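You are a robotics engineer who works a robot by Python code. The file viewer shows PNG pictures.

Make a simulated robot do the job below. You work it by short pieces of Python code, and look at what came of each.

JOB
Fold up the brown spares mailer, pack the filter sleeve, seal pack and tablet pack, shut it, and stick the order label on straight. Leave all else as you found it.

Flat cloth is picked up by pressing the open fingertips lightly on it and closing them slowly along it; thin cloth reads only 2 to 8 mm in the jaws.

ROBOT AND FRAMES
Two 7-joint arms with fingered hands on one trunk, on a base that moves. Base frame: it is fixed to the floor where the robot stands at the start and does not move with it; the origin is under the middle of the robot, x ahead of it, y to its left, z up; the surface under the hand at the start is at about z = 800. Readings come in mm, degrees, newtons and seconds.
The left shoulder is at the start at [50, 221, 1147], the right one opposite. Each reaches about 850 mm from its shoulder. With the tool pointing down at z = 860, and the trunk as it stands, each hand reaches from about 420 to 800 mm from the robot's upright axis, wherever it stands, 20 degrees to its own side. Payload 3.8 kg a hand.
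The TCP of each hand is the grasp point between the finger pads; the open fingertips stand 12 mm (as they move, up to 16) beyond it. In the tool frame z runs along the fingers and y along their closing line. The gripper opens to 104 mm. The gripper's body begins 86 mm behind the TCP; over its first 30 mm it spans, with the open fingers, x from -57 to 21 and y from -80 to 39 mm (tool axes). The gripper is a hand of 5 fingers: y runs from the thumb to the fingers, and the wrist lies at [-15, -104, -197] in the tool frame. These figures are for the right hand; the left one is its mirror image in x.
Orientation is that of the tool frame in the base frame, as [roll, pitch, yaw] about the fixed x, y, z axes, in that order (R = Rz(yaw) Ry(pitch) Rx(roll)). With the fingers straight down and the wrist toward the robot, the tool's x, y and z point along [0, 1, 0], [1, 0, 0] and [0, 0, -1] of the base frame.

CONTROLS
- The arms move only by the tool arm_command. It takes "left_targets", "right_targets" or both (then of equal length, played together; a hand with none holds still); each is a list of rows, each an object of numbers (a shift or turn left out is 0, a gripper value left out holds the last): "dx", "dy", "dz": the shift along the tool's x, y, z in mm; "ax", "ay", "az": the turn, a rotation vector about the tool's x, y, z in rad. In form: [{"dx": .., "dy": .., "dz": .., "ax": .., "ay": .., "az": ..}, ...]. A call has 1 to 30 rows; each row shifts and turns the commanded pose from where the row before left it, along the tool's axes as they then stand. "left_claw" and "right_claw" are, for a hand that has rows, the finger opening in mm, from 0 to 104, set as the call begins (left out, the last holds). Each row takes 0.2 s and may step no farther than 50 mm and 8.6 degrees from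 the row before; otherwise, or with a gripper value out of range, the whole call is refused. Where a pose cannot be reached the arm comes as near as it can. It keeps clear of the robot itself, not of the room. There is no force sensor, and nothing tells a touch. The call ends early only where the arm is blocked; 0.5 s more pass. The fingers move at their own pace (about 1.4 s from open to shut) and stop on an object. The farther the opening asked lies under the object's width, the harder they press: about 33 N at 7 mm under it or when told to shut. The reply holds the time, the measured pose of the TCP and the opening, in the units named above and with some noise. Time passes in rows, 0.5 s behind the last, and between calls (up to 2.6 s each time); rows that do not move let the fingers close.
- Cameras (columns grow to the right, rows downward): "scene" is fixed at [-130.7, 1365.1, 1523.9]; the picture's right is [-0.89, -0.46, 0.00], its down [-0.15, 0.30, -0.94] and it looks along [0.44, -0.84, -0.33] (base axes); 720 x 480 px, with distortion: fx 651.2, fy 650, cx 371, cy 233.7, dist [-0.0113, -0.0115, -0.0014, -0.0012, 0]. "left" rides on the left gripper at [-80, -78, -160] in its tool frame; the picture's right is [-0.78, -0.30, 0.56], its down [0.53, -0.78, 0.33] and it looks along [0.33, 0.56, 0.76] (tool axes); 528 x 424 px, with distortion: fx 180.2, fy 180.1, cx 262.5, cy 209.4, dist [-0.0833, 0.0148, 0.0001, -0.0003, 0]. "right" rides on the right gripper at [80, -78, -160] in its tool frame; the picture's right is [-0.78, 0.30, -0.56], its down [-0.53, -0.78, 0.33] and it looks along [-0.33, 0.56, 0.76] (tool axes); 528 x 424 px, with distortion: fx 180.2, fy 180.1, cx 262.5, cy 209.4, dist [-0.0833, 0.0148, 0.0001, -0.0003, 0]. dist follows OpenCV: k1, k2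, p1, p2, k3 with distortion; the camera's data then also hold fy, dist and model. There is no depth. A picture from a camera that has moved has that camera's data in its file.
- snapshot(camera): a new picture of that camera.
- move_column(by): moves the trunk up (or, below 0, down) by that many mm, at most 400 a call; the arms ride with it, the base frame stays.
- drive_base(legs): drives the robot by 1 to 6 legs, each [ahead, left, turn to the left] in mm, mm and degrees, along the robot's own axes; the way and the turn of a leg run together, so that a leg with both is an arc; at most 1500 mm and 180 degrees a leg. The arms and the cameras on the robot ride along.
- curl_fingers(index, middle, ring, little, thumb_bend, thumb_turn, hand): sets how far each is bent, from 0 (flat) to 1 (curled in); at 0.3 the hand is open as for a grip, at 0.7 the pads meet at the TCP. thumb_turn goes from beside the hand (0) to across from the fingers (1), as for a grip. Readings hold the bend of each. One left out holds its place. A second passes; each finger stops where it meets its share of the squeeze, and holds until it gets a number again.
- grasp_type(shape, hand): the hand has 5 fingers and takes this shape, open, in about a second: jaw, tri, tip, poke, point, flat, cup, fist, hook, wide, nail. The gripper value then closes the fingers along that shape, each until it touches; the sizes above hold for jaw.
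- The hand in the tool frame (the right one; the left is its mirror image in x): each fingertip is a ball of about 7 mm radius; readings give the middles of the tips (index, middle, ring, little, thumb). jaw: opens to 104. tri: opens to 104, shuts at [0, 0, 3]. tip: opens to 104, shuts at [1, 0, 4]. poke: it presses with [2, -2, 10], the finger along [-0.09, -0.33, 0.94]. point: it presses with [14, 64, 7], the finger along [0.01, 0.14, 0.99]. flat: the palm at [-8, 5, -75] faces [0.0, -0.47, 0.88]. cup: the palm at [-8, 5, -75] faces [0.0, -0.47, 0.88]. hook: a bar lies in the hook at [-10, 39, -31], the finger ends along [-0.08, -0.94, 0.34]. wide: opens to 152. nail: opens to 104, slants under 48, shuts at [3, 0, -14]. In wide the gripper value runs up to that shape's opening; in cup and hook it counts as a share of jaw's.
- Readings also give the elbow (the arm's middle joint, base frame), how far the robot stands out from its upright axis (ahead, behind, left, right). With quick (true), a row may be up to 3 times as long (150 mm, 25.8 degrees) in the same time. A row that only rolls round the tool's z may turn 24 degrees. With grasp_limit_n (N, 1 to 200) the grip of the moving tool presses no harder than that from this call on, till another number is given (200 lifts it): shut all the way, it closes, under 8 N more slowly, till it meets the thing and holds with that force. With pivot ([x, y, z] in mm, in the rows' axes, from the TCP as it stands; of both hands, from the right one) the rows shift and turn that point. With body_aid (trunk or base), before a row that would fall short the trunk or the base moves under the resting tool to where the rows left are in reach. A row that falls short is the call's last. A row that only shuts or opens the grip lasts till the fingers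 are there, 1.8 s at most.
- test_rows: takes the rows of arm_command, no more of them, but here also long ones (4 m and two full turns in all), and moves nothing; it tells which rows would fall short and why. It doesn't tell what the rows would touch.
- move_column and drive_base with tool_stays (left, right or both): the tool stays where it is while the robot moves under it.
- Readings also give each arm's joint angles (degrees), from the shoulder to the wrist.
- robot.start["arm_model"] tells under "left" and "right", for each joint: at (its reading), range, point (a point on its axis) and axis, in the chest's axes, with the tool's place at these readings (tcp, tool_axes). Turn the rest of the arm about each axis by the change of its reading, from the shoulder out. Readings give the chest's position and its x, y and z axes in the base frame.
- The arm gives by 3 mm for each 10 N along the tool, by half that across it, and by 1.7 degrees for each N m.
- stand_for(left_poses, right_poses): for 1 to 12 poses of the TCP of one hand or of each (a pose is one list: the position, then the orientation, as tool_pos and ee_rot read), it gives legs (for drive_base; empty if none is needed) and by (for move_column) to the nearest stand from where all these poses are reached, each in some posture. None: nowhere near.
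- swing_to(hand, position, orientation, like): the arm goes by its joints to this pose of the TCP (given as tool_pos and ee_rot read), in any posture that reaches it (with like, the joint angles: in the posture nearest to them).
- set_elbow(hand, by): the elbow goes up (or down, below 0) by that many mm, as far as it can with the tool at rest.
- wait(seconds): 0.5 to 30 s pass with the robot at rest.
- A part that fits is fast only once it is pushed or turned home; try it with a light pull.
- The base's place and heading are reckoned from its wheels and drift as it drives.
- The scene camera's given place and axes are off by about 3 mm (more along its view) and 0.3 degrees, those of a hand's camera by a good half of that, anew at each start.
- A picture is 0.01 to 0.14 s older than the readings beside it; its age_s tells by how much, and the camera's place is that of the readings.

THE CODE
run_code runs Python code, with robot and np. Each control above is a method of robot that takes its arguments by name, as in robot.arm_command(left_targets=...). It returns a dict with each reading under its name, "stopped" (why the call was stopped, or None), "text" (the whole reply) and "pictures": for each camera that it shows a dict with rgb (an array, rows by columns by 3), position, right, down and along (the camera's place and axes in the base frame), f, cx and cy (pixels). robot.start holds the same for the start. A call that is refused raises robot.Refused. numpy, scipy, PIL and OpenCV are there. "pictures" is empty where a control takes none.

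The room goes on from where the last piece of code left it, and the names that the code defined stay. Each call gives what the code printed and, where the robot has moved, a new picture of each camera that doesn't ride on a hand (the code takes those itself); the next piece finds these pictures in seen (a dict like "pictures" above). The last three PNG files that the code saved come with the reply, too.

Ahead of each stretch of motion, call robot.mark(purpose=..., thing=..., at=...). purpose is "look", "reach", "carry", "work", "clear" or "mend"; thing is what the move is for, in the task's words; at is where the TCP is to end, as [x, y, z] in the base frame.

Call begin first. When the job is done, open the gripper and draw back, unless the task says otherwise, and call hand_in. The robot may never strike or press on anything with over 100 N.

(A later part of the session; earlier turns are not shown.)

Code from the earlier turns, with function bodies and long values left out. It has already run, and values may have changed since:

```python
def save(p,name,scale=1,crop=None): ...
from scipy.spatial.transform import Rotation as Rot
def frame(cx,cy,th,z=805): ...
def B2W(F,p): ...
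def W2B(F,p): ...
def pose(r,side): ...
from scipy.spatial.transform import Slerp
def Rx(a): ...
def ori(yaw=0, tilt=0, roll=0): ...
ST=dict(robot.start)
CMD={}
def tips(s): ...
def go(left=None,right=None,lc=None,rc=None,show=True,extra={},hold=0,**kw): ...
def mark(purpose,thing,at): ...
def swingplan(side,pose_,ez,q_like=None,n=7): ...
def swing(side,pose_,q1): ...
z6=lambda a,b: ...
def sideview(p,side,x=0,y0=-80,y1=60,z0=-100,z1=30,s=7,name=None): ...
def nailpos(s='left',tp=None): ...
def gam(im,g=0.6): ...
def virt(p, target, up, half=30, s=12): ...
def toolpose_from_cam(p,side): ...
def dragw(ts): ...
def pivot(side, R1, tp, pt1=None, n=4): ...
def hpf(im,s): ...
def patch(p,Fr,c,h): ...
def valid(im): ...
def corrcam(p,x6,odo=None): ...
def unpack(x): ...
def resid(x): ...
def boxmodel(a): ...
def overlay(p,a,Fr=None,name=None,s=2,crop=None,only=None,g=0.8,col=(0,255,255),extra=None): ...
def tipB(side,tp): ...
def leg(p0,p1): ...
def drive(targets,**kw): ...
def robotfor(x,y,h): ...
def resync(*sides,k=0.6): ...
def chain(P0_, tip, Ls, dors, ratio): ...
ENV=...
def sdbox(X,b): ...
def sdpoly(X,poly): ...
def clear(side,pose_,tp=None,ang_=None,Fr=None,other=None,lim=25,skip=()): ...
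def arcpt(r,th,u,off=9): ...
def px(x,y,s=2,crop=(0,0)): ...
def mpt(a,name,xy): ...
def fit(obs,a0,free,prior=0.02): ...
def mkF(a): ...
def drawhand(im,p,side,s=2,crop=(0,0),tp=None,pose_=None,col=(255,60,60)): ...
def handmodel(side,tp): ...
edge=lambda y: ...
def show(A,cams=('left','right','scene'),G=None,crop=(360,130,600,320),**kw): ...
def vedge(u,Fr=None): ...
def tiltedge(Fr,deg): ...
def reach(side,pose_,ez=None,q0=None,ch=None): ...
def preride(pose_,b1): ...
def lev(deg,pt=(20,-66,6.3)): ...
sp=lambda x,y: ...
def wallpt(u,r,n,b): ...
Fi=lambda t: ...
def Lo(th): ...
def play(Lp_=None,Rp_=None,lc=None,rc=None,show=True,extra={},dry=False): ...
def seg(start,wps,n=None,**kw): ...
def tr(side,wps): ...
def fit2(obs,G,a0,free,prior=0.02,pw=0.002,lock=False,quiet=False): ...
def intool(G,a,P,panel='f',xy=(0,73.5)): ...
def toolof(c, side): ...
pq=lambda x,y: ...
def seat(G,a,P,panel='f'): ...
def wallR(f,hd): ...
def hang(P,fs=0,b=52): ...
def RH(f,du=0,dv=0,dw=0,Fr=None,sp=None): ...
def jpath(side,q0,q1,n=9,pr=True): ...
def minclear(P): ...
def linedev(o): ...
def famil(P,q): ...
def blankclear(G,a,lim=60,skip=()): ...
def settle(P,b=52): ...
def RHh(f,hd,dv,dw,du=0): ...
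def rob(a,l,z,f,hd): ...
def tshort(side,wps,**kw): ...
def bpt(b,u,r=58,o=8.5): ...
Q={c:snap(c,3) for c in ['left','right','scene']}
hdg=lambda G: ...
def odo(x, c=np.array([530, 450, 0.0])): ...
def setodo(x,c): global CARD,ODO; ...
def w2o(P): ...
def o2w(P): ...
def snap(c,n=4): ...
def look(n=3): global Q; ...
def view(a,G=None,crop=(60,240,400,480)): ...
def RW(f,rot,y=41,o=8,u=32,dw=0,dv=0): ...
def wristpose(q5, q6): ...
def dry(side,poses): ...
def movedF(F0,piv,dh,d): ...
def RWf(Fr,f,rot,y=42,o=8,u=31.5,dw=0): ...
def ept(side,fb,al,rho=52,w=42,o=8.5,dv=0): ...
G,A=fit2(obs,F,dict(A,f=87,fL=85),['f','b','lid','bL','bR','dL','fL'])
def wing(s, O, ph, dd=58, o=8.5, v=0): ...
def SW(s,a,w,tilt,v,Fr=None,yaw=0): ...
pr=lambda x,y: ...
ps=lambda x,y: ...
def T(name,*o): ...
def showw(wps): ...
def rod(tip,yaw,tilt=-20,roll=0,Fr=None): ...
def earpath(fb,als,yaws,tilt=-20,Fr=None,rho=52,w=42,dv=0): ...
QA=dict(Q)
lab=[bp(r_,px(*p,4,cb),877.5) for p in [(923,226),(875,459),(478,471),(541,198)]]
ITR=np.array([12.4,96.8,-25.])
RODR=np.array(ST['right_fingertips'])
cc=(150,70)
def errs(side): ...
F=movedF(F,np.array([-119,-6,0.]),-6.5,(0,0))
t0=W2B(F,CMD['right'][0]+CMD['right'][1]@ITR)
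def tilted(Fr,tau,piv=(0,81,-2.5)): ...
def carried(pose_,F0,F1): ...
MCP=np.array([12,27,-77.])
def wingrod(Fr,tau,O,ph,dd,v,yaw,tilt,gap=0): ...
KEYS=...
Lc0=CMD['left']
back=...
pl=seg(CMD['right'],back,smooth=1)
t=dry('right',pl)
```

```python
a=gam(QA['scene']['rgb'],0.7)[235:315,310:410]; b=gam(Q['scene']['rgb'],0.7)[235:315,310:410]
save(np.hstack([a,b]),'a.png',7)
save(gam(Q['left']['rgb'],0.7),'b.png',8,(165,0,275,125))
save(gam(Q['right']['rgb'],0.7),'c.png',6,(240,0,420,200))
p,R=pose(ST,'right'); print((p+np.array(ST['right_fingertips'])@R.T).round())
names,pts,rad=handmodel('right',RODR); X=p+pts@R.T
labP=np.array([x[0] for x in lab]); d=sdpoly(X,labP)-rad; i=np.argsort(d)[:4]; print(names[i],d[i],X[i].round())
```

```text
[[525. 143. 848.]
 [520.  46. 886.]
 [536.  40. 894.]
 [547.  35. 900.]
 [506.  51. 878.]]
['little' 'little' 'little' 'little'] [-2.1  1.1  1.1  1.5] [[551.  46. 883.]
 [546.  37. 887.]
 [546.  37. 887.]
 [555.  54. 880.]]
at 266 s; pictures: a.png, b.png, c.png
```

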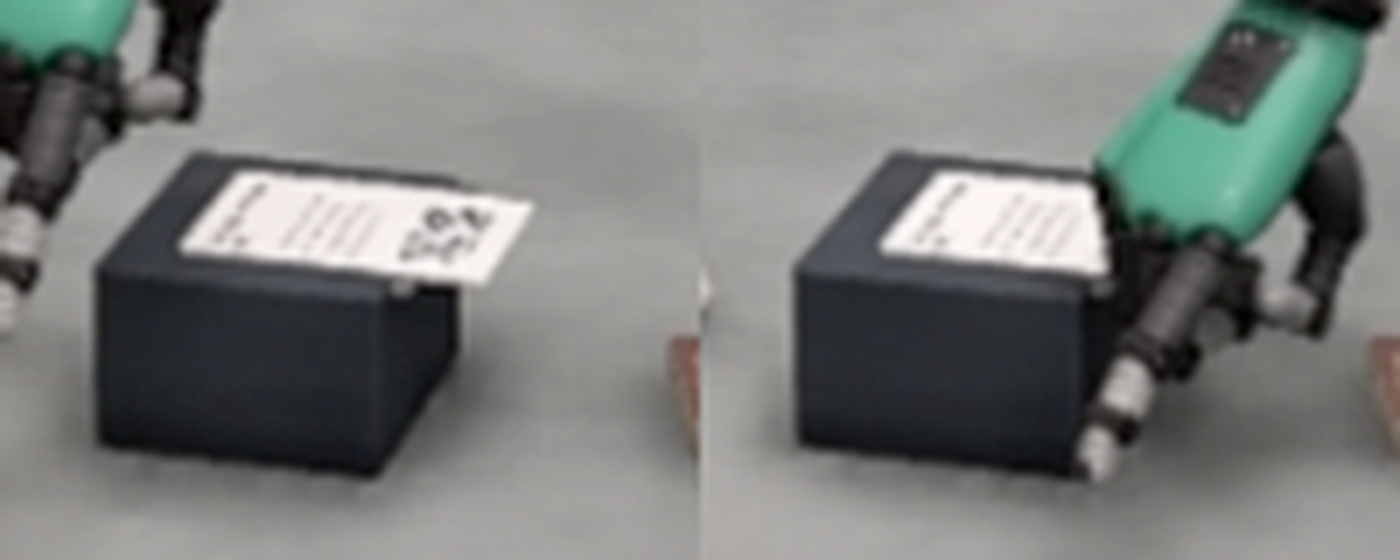

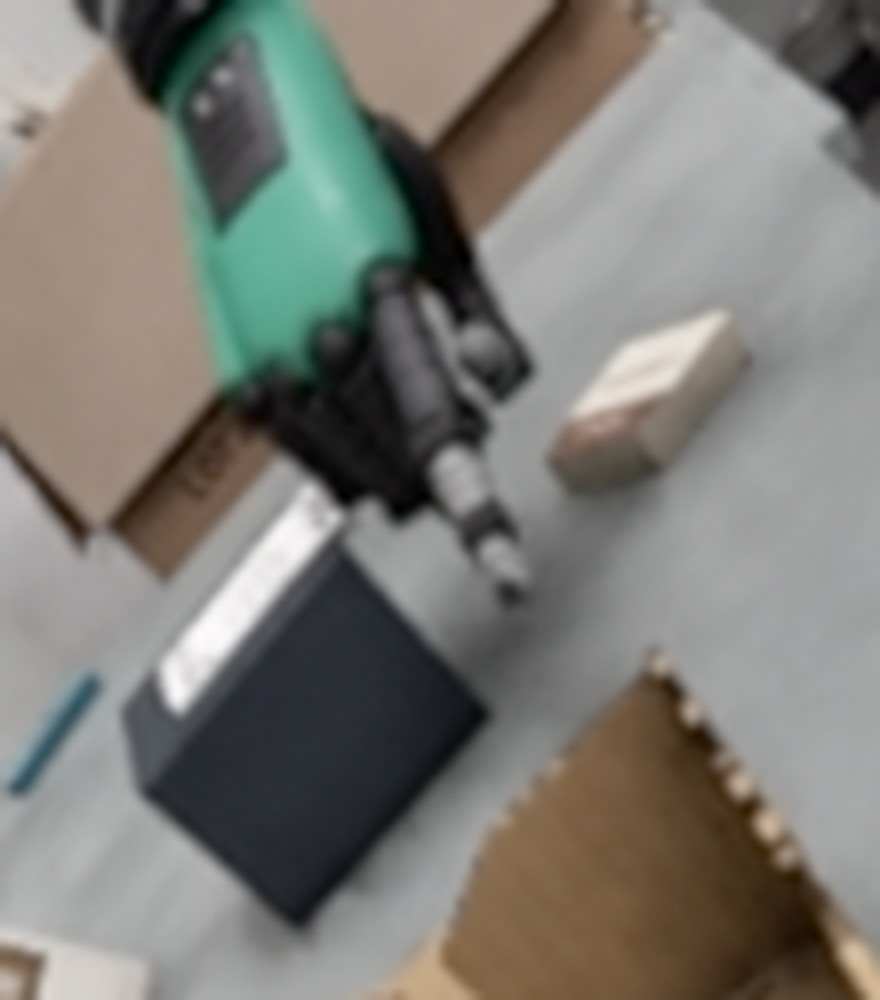

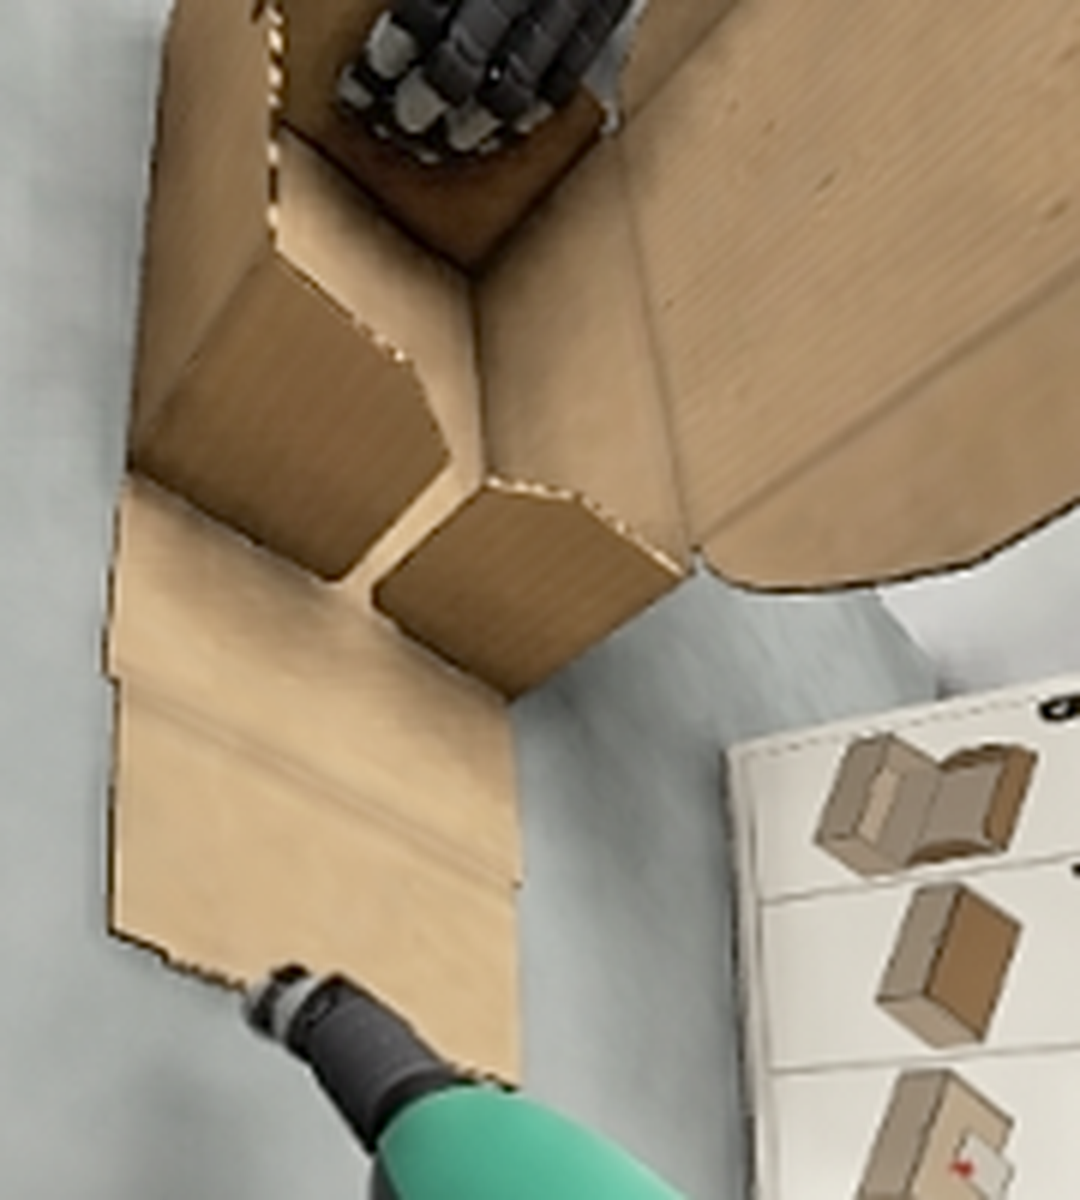

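```python
r_,l_=Q['right'],Q['left']; ca=(240,0)
obsR=[(r_,px(112,931,6,ca),'iR',(-73,71)),(r_,px(519,1088,6,ca),'iR',(73,71)),(r_,px(107,672,6,ca),'sR',(-78.5,73.5)),(r_,px(521,884,6,ca),'sR',(78.5,73.5)),(r_,px(512,700,6,ca),'base',(122,79)),(r_,px(690,572,6,ca),'b',(121,73.5)),(r_,px(372,600,6,ca),'bR',(3,74)),(r_,px(486,482,6,ca),'bR',(56,74)),(r_,px(338,582,6,ca),'fR',(3,74)),(r_,px(450,458,6,ca),'fR',(56,74)),(r_,px(276,246,6,ca),'f',(121,73.5)),(r_,px(130,468,6,ca),'base',(122,-79)),(r_,px(470,273,6,ca),'base',(-113,78.5))]
obsL=[(l_,px(941,750,5,cc),'base',(-123,-79.5)),(l_,px(818,578,5,cc),'f',(-120,73.5)),(l_,px(600,232,5,cc),'f',(-11,73.5)),(l_,px(486,60,5,cc),'f',(120,73.5)),(l_,px(306,472,5,cc),'base',(120,78.5)),(l_,px(350,250,5,cc),'fR',(56,74)),(l_,px(446,338,5,cc),'fR',(3,74)),(l_,px(325,270,5,cc),'bR',(56,74)),(l_,px(416,352,5,cc),'bR',(3,74))]
G,a=fit2(obsR,F,A,['b','bR','f','fR'],lock=True); print(hdg(G))
G1,a1=fit2(obsL,F,A,['bR','f','fR'],lock=True); print(hdg(G1))
F=frame(G['O'][0],G['O'][1],hdg(G),803); A.update(a)
resync('right')
Lp=pose(ST,'left'); Lc0=(Lp[0]+F['R']@np.array([-0.5,0,0.]),CMD['left'][1]); print(W2B(F,Lc0[0]))
TAU=24
Lt=[carried(Lc0,F,tilted(F,t)) for t in (0,6,12,18,TAU)]
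print(tshort('left',Lt,wv=5))
for yaw in (50,58,66):
    p,o=wingrod(F,TAU,0,0,54,-48,yaw,-8,gap=6); print(yaw,W2B(F,p[0]+p[1]@ITR).round(),reach('right',p,1120),clear('right',p,RODR,A,tilted(F,TAU),lim=40))
```

```text
O [542.1 454.1 803. ] rot [ 0.2 -0.  -1.5] {'b': 87.9, 'bR': 86.9, 'f': 89.5, 'fR': 89.6} res [-0.1  0.2  0.1 -0.3  0.8  0.1 -0.4 -0.9 -0.8  1.1  0.7 -0.9 -1.9  0.3  0.6 -0.3 -0.7  0.4  0.7 -0.4  0.7 -1.1 -0.7  1.6 -0.3  2.4]
7.569224216682203
O [539.2 457.  803. ] rot [ 0.  -0.1 -2.4] {'bR': 91.6, 'f': 88.9, 'fR': 92.4} res [ 0.7  0.6 -0.6 -0.3  0.1 -0.1 -1.4 -3.2  0.2  0.5 -0.3 -1.   0.1  1.1 -1.1 -1.   1.9  0.6]
6.74689914587338
[-121.    -5.2   29.4]
6: every row is in reach
50 [249. -51.  19.] q [ 113   98 -126  124   88  -46  -25] e 0/0 el [ 193. -137. 1121.] table:index 15,middle 26,thumb 31 | iR:index 7,palm 31,middle 31
58 [249. -52.  17.] q [ 123   95 -135  118   96  -48  -38] e 0/0 el [ 209. -134. 1121.] table:index 13,middle 24,thumb 29 | iR:index 7,palm 29,middle 31
66 [249. -52.  15.] q [ 85  90 -98 113 105 -49 -50] e 0/0 el [ 231. -129. 1130.] disp:little 36,palm 37 | table:index 12,middle 23,thumb 27 | iR:index 7,palm 28,middle 31
at 266 s; pictures: scene
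```

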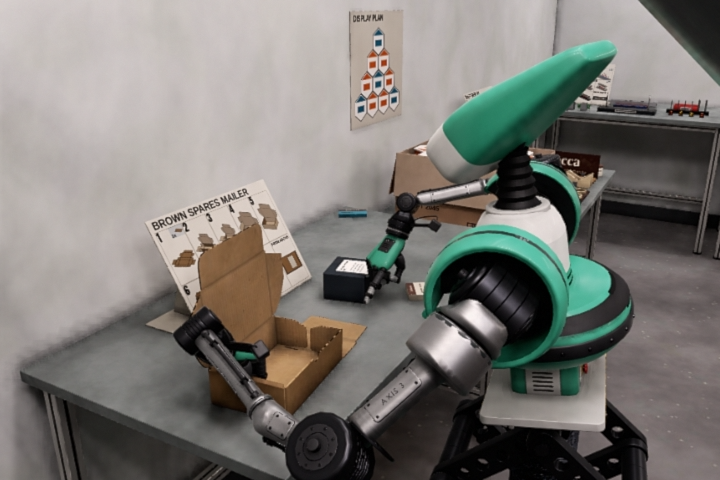

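```python
mark('work','brown spares mailer: tip it back to get under the right wing',Lt[-1][0])
go(left=Lt,wv=5)
look(3); Ft=tilted(F,TAU); view(A,Ft)
```

```text
left box [-121.2   14.5   62.8] err [-0.2 -0.8  1.1] aerr [ 0.1 -0.2  0.1] w 8.0 elbow [290.1, 729.0, 1006.6] q [  65.   23.  -42.   60.   92. -103.  -55.]
right box [401.9 -84.4  35.3] err [0.1 0.3 1. ] aerr [ 0.3 -0.1 -0.1] w 84.1 elbow [204.7, -134.3, 1135.4] q [  96.   96. -103.  109.  110.  -59.  -60.]
at 268 s; pictures: scene, a.png, b.png, c.png
```

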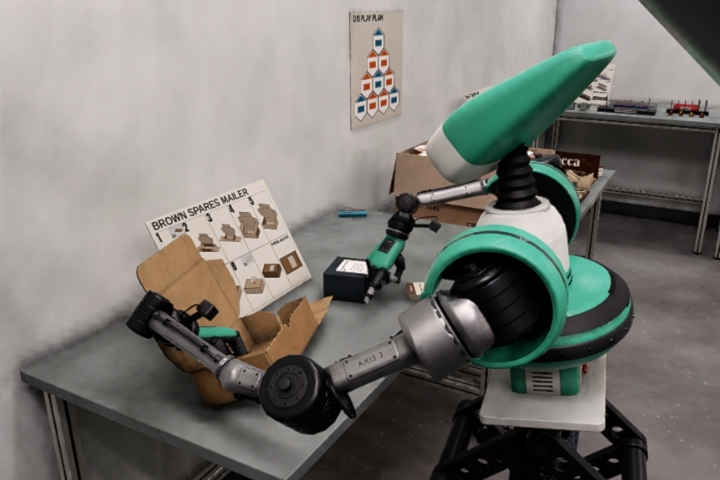

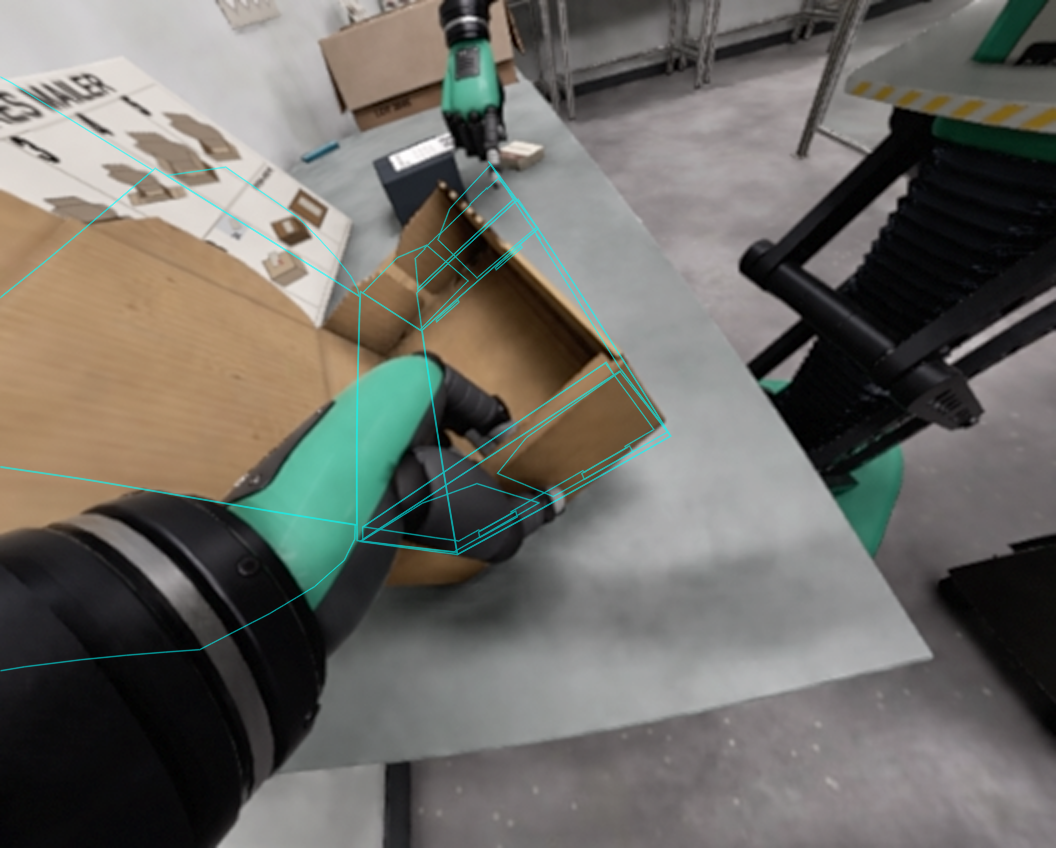

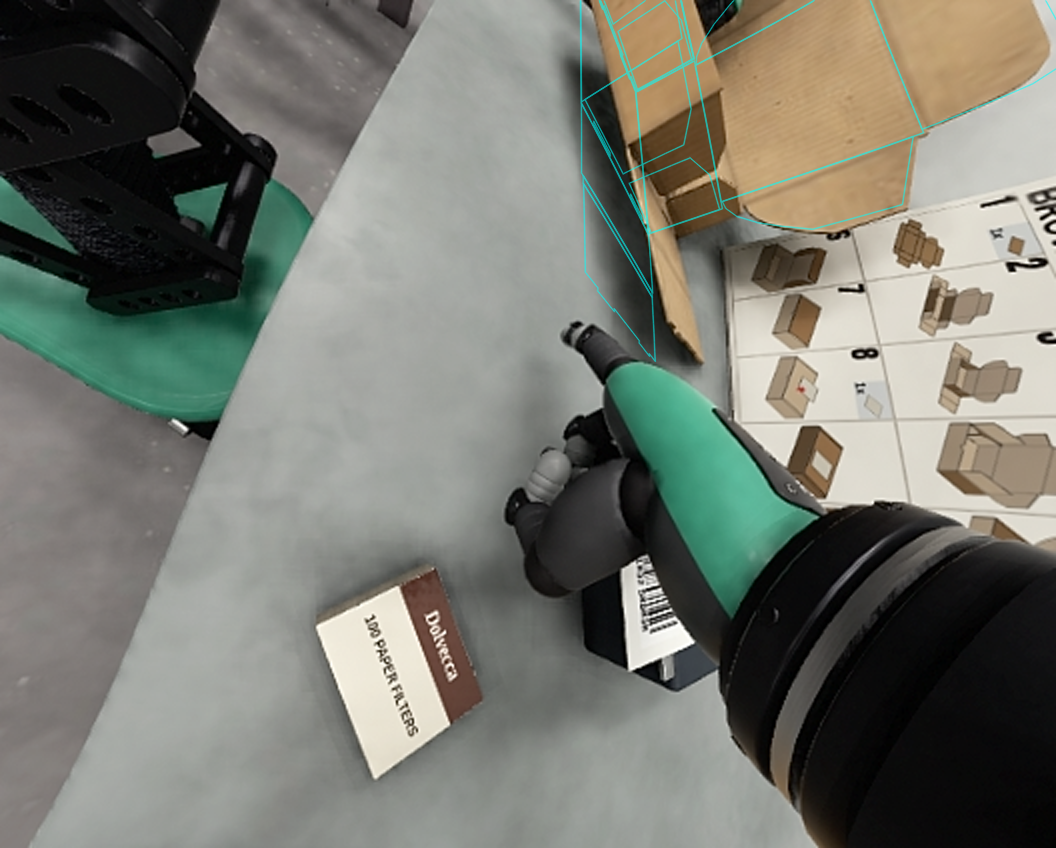

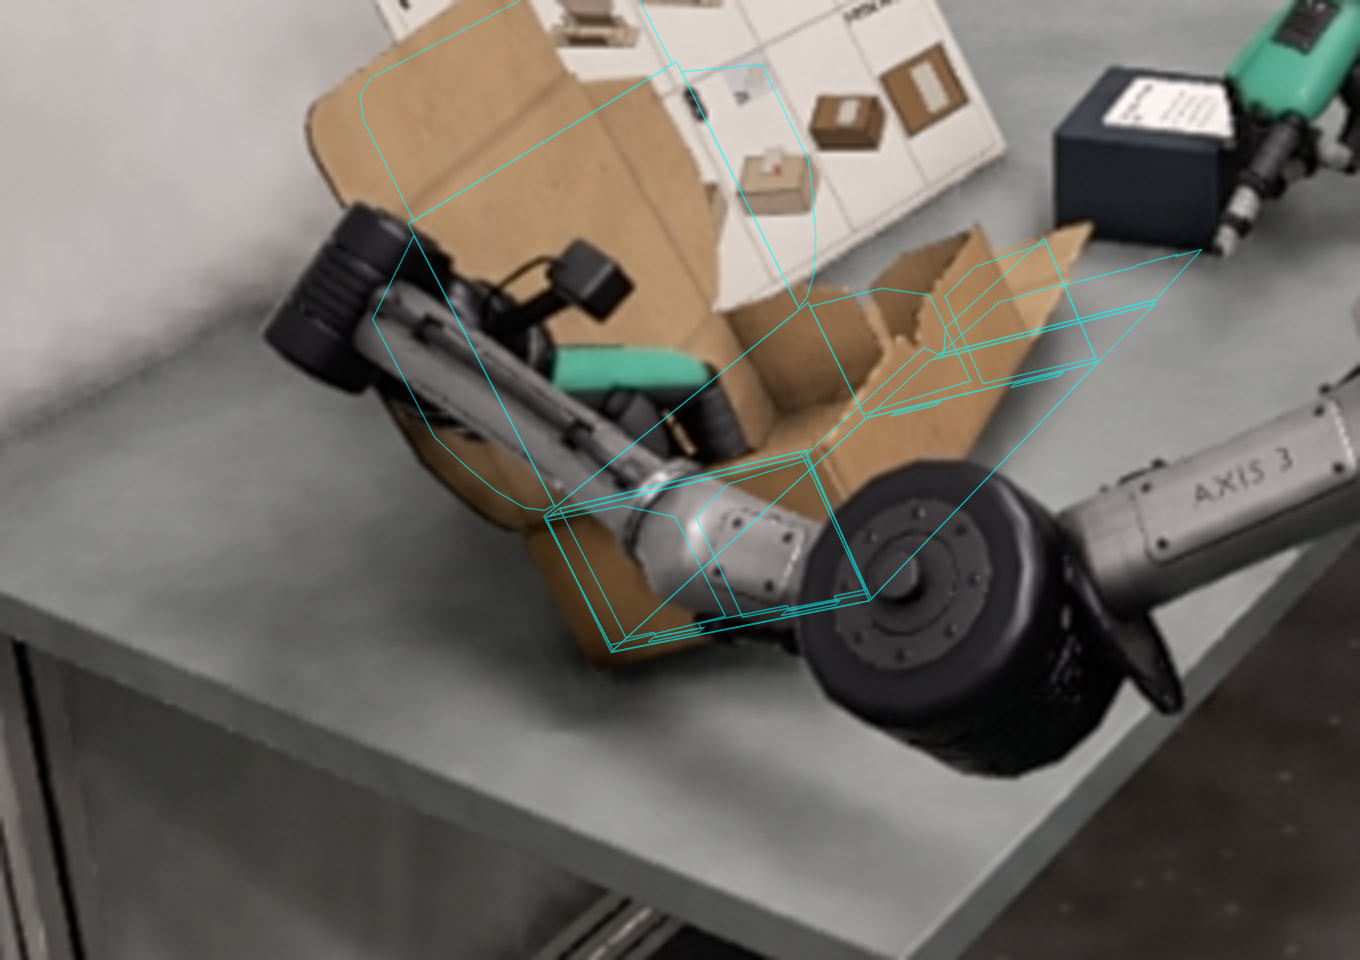

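```python
save(gam(Q['right']['rgb'],0.8),'a.png',5,(280,0,528,200)); save(gam(Q['left']['rgb'],0.7),'b.png',5,(150,70,350,310)); save(gam(Q['scene']['rgb'],0.7),'c.png',6,(130,225,350,415))
```

```text
at 268 s; pictures: a.png, b.png, c.png
```

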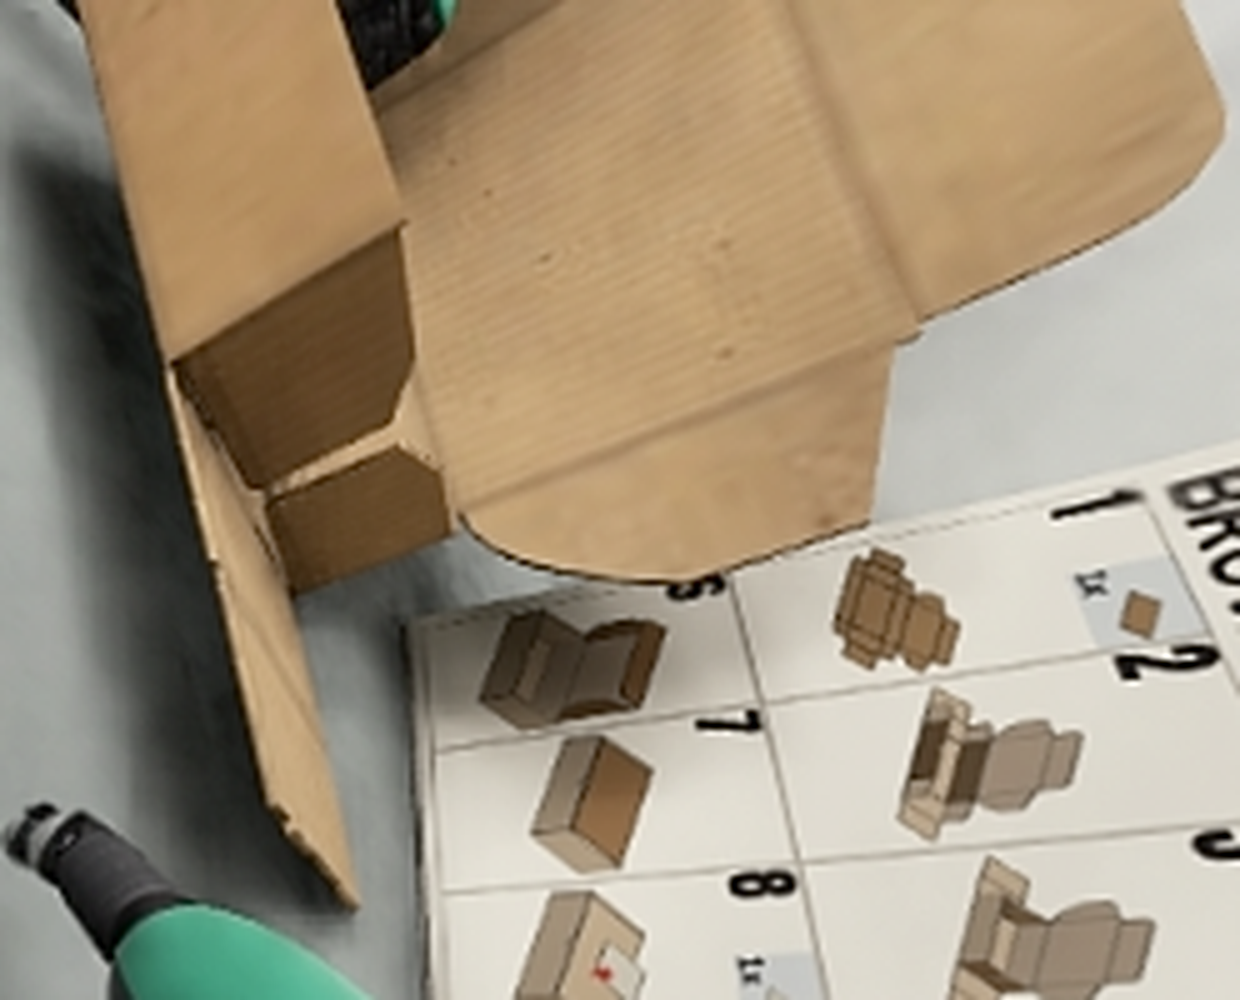

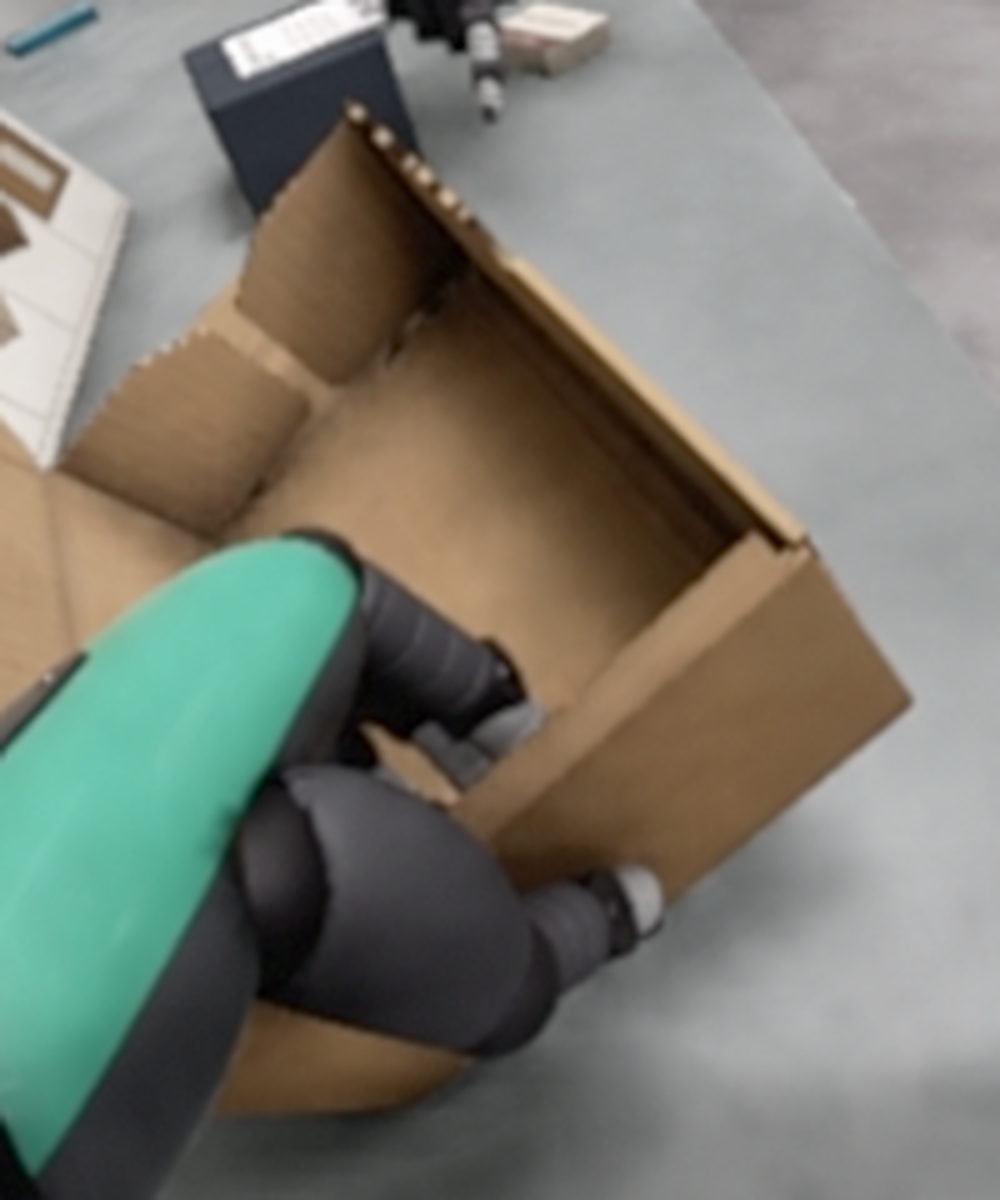

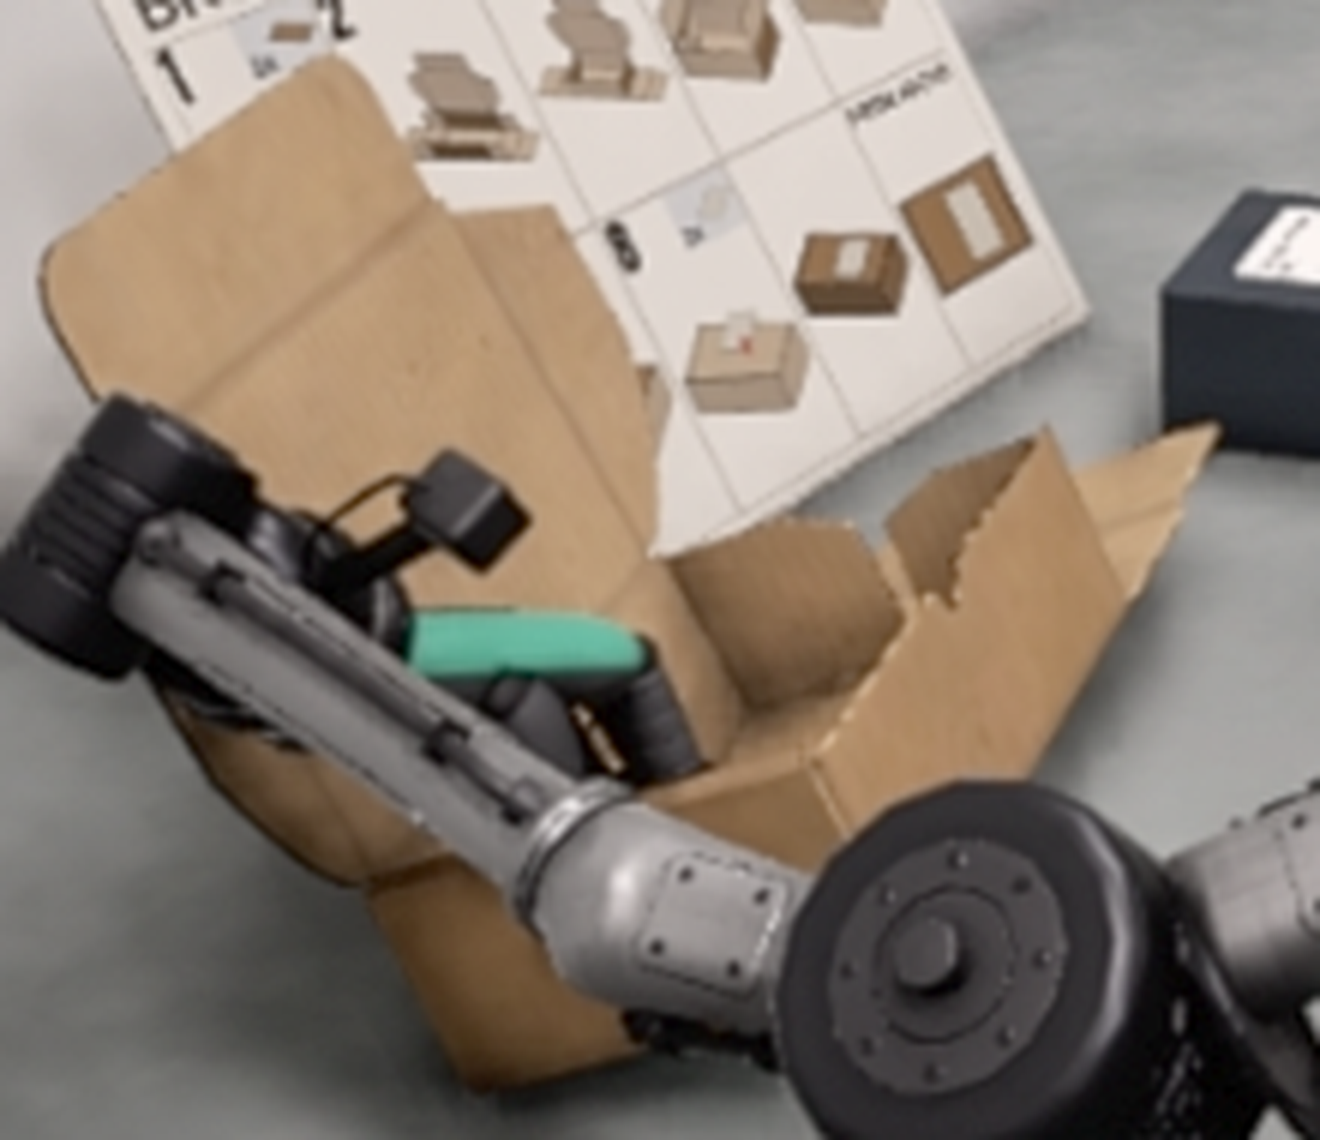

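```python
r_,l_,s_=Q['right'],Q['left'],Q['scene']; ca=(280,0); cs=(130,225)
obsR=[(r_,px(268,803,5,ca),'iR',(-73,71)),(r_,px(357,908,5,ca),'iR',(73,71)),(r_,px(213,560,5,ca),'sR',(-78.5,73.5)),(r_,px(170,364,5,ca),'base',(122,-79,-1)),(r_,px(403,222,5,ca),'f',(121,73.5)),(r_,px(263,488,5,ca),'fR',(3,74)),(r_,px(391,420,5,ca),'fR',(56,74)),(r_,px(266,502,5,ca),'bR',(3,74)),(r_,px(395,442,5,ca),'bR',(56,74)),(r_,px(452,532,5,ca),'b',(121,73.5)),(r_,px(920,336,5,ca),'lid',(111,152)),(r_,px(868,520,5,ca),'dR',(126,63))]
obsL=[(l_,px(912,703,5,cc),'base',(-123,-79.5)),(l_,px(800,538,5,cc),'f',(-120,73.5)),(l_,px(510,260,5,cc),'f',(-11,73.5)),(l_,px(350,104,5,cc),'f',(120,73.5)),(l_,px(236,305,5,cc),'fR',(56,74)),(l_,px(336,386,5,cc),'fR',(3,74)),(l_,px(212,331,5,cc),'bR',(56,74)),(l_,px(310,402,5,cc),'bR',(3,74))]
obsS=[(s_,px(1220,425,6,cs),'iR',(-73,71)),(s_,px(1045,426,6,cs),'f',(121,73.5)),(s_,px(1128,603,6,cs),'base',(122,-80,-1)),(s_,px(818,755,6,cs),'f',(-120,73.5)),(s_,px(478,1090,6,cs),'base',(-124,80,-2)),(s_,px(553,206,6,cs),'dR',(126,63)),(s_,px(441,200,6,cs),'lid',(111,152)),(s_,px(668,560,6,cs),'b',(120,73.5))]
G,a=fit2(obsR+obsL+obsS,Ft,A,['b','lid','dR','bR','f','fR','sR'],lock=False)
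print(np.degrees(Rot.from_matrix(F['R'].T@G['R']).as_euler('xyz')))
print(B2W(G,np.array([[-121,81,-2.5],[121,81,-2.5],mpt(a,'iR',(73,71,-2.5)),mpt(a,'iR',(-73,71,-2.5))])).round(1))
G2,a2=fit2(obsR,G,a,['b','lid','dR','bR','f','fR','sR'],lock=False,pw=0.1)
print(B2W(G2,np.array([[-121,81,-2.5],[121,81,-2.5],mpt(a2,'iR',(73,71,-2.5)),mpt(a2,'iR',(-73,71,-2.5))])).round(1))
print(blankclear(G,a,90,('table',)))
```

```text
O [571.6 459.1 833.4] rot [-0.  -0.8 10.9] {'b': 87.2, 'lid': -0.5, 'dR': -0.9, 'bR': 89.0, 'f': 88.2, 'fR': 89.2, 'sR': 0.8} res [ 0.  -0.5 -0.1 -0.2 -1.1 -0.3 -2.8  1.4 -0.8 -0.4 -4.2  0.6 -1.1 -0.6 -2.8  0.3  0.  -0.5  0.6  0.1 -3.1 -1.1 -0.2 -1.2 -2.3 -1.  -2.  -0.9  0.1 -0.7 -0.8
 -1.  -1.  -1.3 -0.1  0.2 -1.8 -1.3  1.4  0.  -1.2  0.1  0.1 -0.   0.3  0.3 -0.8  2.  -0.6  2.7 -1.1 -0.5  0.   0.7 -1.7 -1.3]
[-23.2  -0.2  10.9]
[[603.1 597.  798.7]
 [679.6 367.4 799.6]
 [721.6 221.2 805.3]
 [594.2 178.9 862.9]]
O [574.7 462.2 837.7] rot [ 1.7  0.8 -0.3] {'b': 87.7, 'lid': 0.8, 'dR': -0.1, 'bR': 89.1, 'f': 86.6, 'fR': 87.9, 'sR': 1.7} res [ 0.2 -0.4 -0.6 -0.8 -0.1 -0.  -1.2  1.3  0.9 -0.  -1.9  0.4  1.4 -0.4 -2.1  0.   0.8 -0.   1.3  0.3 -0.6 -0.3  0.4  0.2]
[[606.3 600.9 806.7]
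 [681.8 371.1 799.6]
 [724.  224.8 802.5]
 [597.3 181.4 860.6]]
{'card': (56, 'iR')}
at 268 s; pictures: none, as the robot has not moved
```

```python
TAU=23.0
Fh=frame(0,0,18.3,803); Gm=0.5*(G['O']+G2['O']); Fh['O'][:2]+= (Gm-tilted(Fh,TAU)['O'])[:2]; print(Fh['O'],tilted(Fh,TAU)['O'],Gm)
A.update(b=87.5,lid=0,dR=0,bR=89,fR=89,f=88)
Gt=tilted(Fh,TAU)
KEYS=[(TAU,0,0,50,-42,40,-8),(TAU,10,1,50,-42,42,-6),(16,23,5,50,-41,46,-3),(8,37,10,50,-40,52,-2),(0,52,16,50,-38,58,-2),(0,70,25,52,-36,64,-4),(0,88,35,54,-34,68,-8),(0,91,62,54,-32,70,-14),(0,91,90,54,-30,70,-22),(0,91,110,54,-30,70,-30)]
WP=[]
for k in KEYS:
    p,o=wingrod(Fh,*k); WP.append(p); aa={**A,'sR':k[1],'rR':k[2]}
    print(k[:3],'o',o,W2B(Fh,p[0]+p[1]@ITR).round(),reach('right',p,1120),clear('right',p,RODR,aa,tilted(Fh,k[0]),lim=28))
under,_=wingrod(Fh,*KEYS[0],gap=7); tu=W2B(Fh,under[0]+under[1]@ITR); print(tu, W2B(Fh,CMD['right'][0]+CMD['right'][1]@ITR))
c0=CMD['right']
app=[(c0[0]+[-12,14,2],c0[1]),rod(tu+[32,-45,3],40,-8,Fr=Fh),under]
pl=seg(c0,app,v=20,smooth=1)
for p in pl: print(W2B(Fh,p[0]+p[1]@ITR).round(),clear('right',p,RODR,A,Gt,lim=25))
print(dry('right',pl+seg(pl[-1],WP,v=22)))
```

```text
[566.1 458.3 803. ] [573.2 460.6 834.5] [573.2 460.6 835.6]
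(23.0, 0, 0) o 30.0 [245. -43.  20.] q [ 82  83 -92 108  96 -47 -28] e 0/0 el [ 266. -116. 1120.] disp:little 27 | table:index 17,middle 28 | iR:index 1,middle 24,palm 27
(23.0, 10, 1) o 24.5 [248. -32.  46.] q [ 80  82 -86 106 101 -49 -34] e 0/0 el [ 268. -115. 1121.] disp:little 25,thumb 26 | iR:index 2
(16, 23, 5) o 17.5 [242. -25.  69.] q [ 80  81 -84 103 107 -51 -41] e 0/0 el [ 273. -113. 1121.] iR:index 1
(8, 37, 10) o 10.5 [222. -28.  90.] q [ 82  79 -82 102 110 -55 -46] e 0/0 el [ 282. -109. 1120.] iR:index 1
(0, 52, 16) o 11.0 [196. -38. 100.] q [ 83  77 -83 103 111 -58 -49] e 0/0 el [ 291. -104. 1120.] iR:index 1
(0, 70, 25) o 11.5 [154. -36. 122.] q [ 87  71 -81 103 109 -64 -46] e 0/0 el [ 319.  -87. 1120.] iR:index 1
(0, 88, 35) o 12.0 [105. -34. 125.] q [ 89  63 -81 103 104 -68 -39] e 0/0 el [ 350.  -62. 1120.] iR:index 1
(0, 91, 62) o 13.5 [ 78. -32. 110.] q [ 91  56 -83 102  99 -73 -34] e 0/0 el [ 375.  -36. 1120.] iR:index 2
(0, 91, 90) o 15.0 [ 66. -30.  88.] q [ 92  50 -85 100  93 -78 -28] e 0/0 el [ 396.   -8. 1120.] iR:index 3
(0, 91, 110) o 15.5 [ 64. -30.  69.] q [ 93  44 -86  97  89 -84 -25] e 0/0 el [ 411.   18. 1120.] fR:middle 28 | sR:middle 24 | rR:middle 22 | iR:index 3,middle 22
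[245.  -46.1  12.9] [ 285.4 -138.    44. ]
[ 277. -140.   44.] disp:little 16 | label:little 6,ring 14
[ 271. -134.   39.] disp:little 16 | label:little 10,ring 19
[ 272. -117.   31.] disp:little 9,palm 19 | label:little 12,ring 20
[274. -98.  22.] disp:little 5,palm 11,ring 19 | label:little 12,ring 22,palm 24 | table:index 18
[270. -82.  16.] disp:little 5,palm 11,ring 17 | label:little 19,palm 24 | table:index 13,middle 24
[261. -68.  14.] disp:little 10,palm 18,ring 19 | table:index 11,middle 22 | iR:index 24
[251. -55.  13.] disp:little 20,palm 25 | table:index 10,middle 21 | iR:index 15
[245. -46.  13.] table:index 9,middle 20,thumb 25 | iR:index 8,middle 25
every row is in reach
at 268 s; pictures: scene
```

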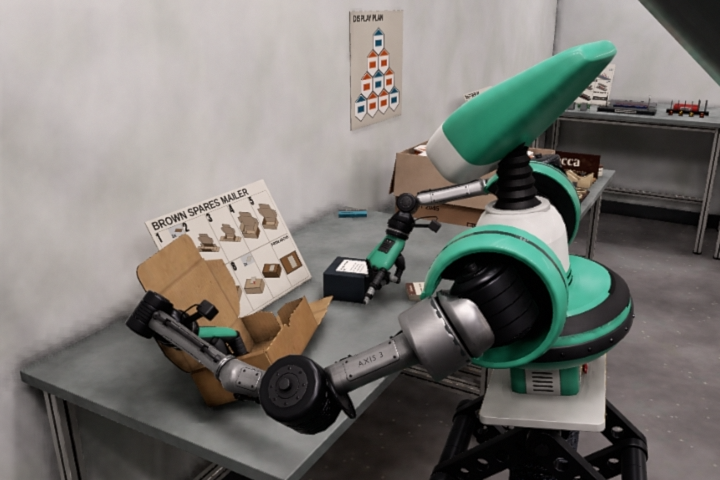

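```python
for k in ('disp','label'): ENV[k]=(ENV[k][0]+[-3,6,0],)+ENV[k][1:]
app=[rod([262,-142,44],50,-9,Fr=Fh),rod([243,-115,26],40,-8,Fr=Fh),rod([243,-78,15],38,-8,Fr=Fh),under]
pl=seg(c0,app,v=20,smooth=1)
for p in pl: print(W2B(Fh,p[0]+p[1]@ITR).round(),clear('right',p,RODR,A,Gt,lim=25))
print(dry('right',pl+seg(pl[-1],WP,v=22)))
```

```text
[ 277. -140.   44.] disp:little 16 | label:little 3,ring 12
[ 267. -139.   42.] disp:little 23 | label:little 14,ring 24
[ 256. -132.   38.] label:little 24
[ 249. -120.   31.] 
[ 245. -105.   24.] table:index 20
[243. -88.  18.] table:index 15
[244. -70.  15.] disp:little 21 | table:index 11,middle 23
[244. -56.  14.] disp:little 21 | table:index 10,middle 21 | iR:index 15
[245. -46.  13.] disp:little 20,palm 24 | table:index 9,middle 20,thumb 25 | iR:index 8,middle 25
every row is in reach
at 268 s; pictures: scene
```

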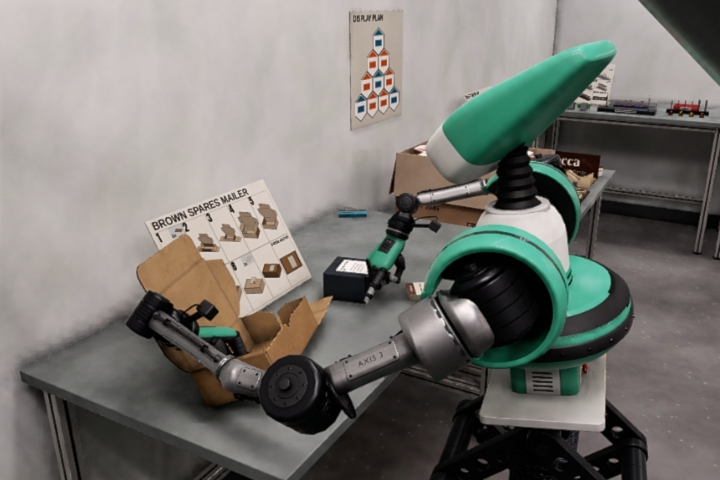

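```python
play(None,pl,show=False)
def lerp(p,q,t): return p[0]+(q[0]-p[0])*t, Slerp([0,1],Rot.from_matrix([p[1],q[1]]))(t).as_matrix()
def chainp(start,keys,ns):
    out=[];p=start
    for q,n in zip(keys,ns): out+=[lerp(p,q,(i+1)/n) for i in range(n)]; p=q
    return out
Lc=CMD['left']; LK=[carried(Lc,Gt,tilted(Fh,k[0])) for k in KEYS[:5]]; LK[4]=(LK[4][0]-[0,0,2.5],LK[4][1])
ns=[1,2,2,2,2]
mark('work','brown spares mailer: raise the right side wall',WP[-1][0])
F=Fh
play(chainp(Lc,LK,ns),chainp(CMD['right'],WP[:5],ns))
print(ST['right_fingertips'][0],tips('right')[0])
look(2); view({**A,'sR':52,'rR':16})
```

```text
left box [-120.    -8.1   30.5] err [-0.4 -1.7  2.8] aerr [-0.  -0.1 -0.1] w 6.2 elbow [218.9, 774.3, 974.6] q [ 50.  36. -40.  91.  82. -85. -55.]
right box [287.7 -79.5  74.6] err [ 2.7 -0.3 -4. ] aerr [ 0.1 -0.2 -0. ] w 84.5 elbow [294.2, -103.0, 1133.2] q [ 94.  77. -96. 102. 114. -56. -51.]
[11.9, 97.2, -24.9] [198.2 -37.7  95.9]
at 273 s; pictures: scene, a.png, b.png, c.png
```

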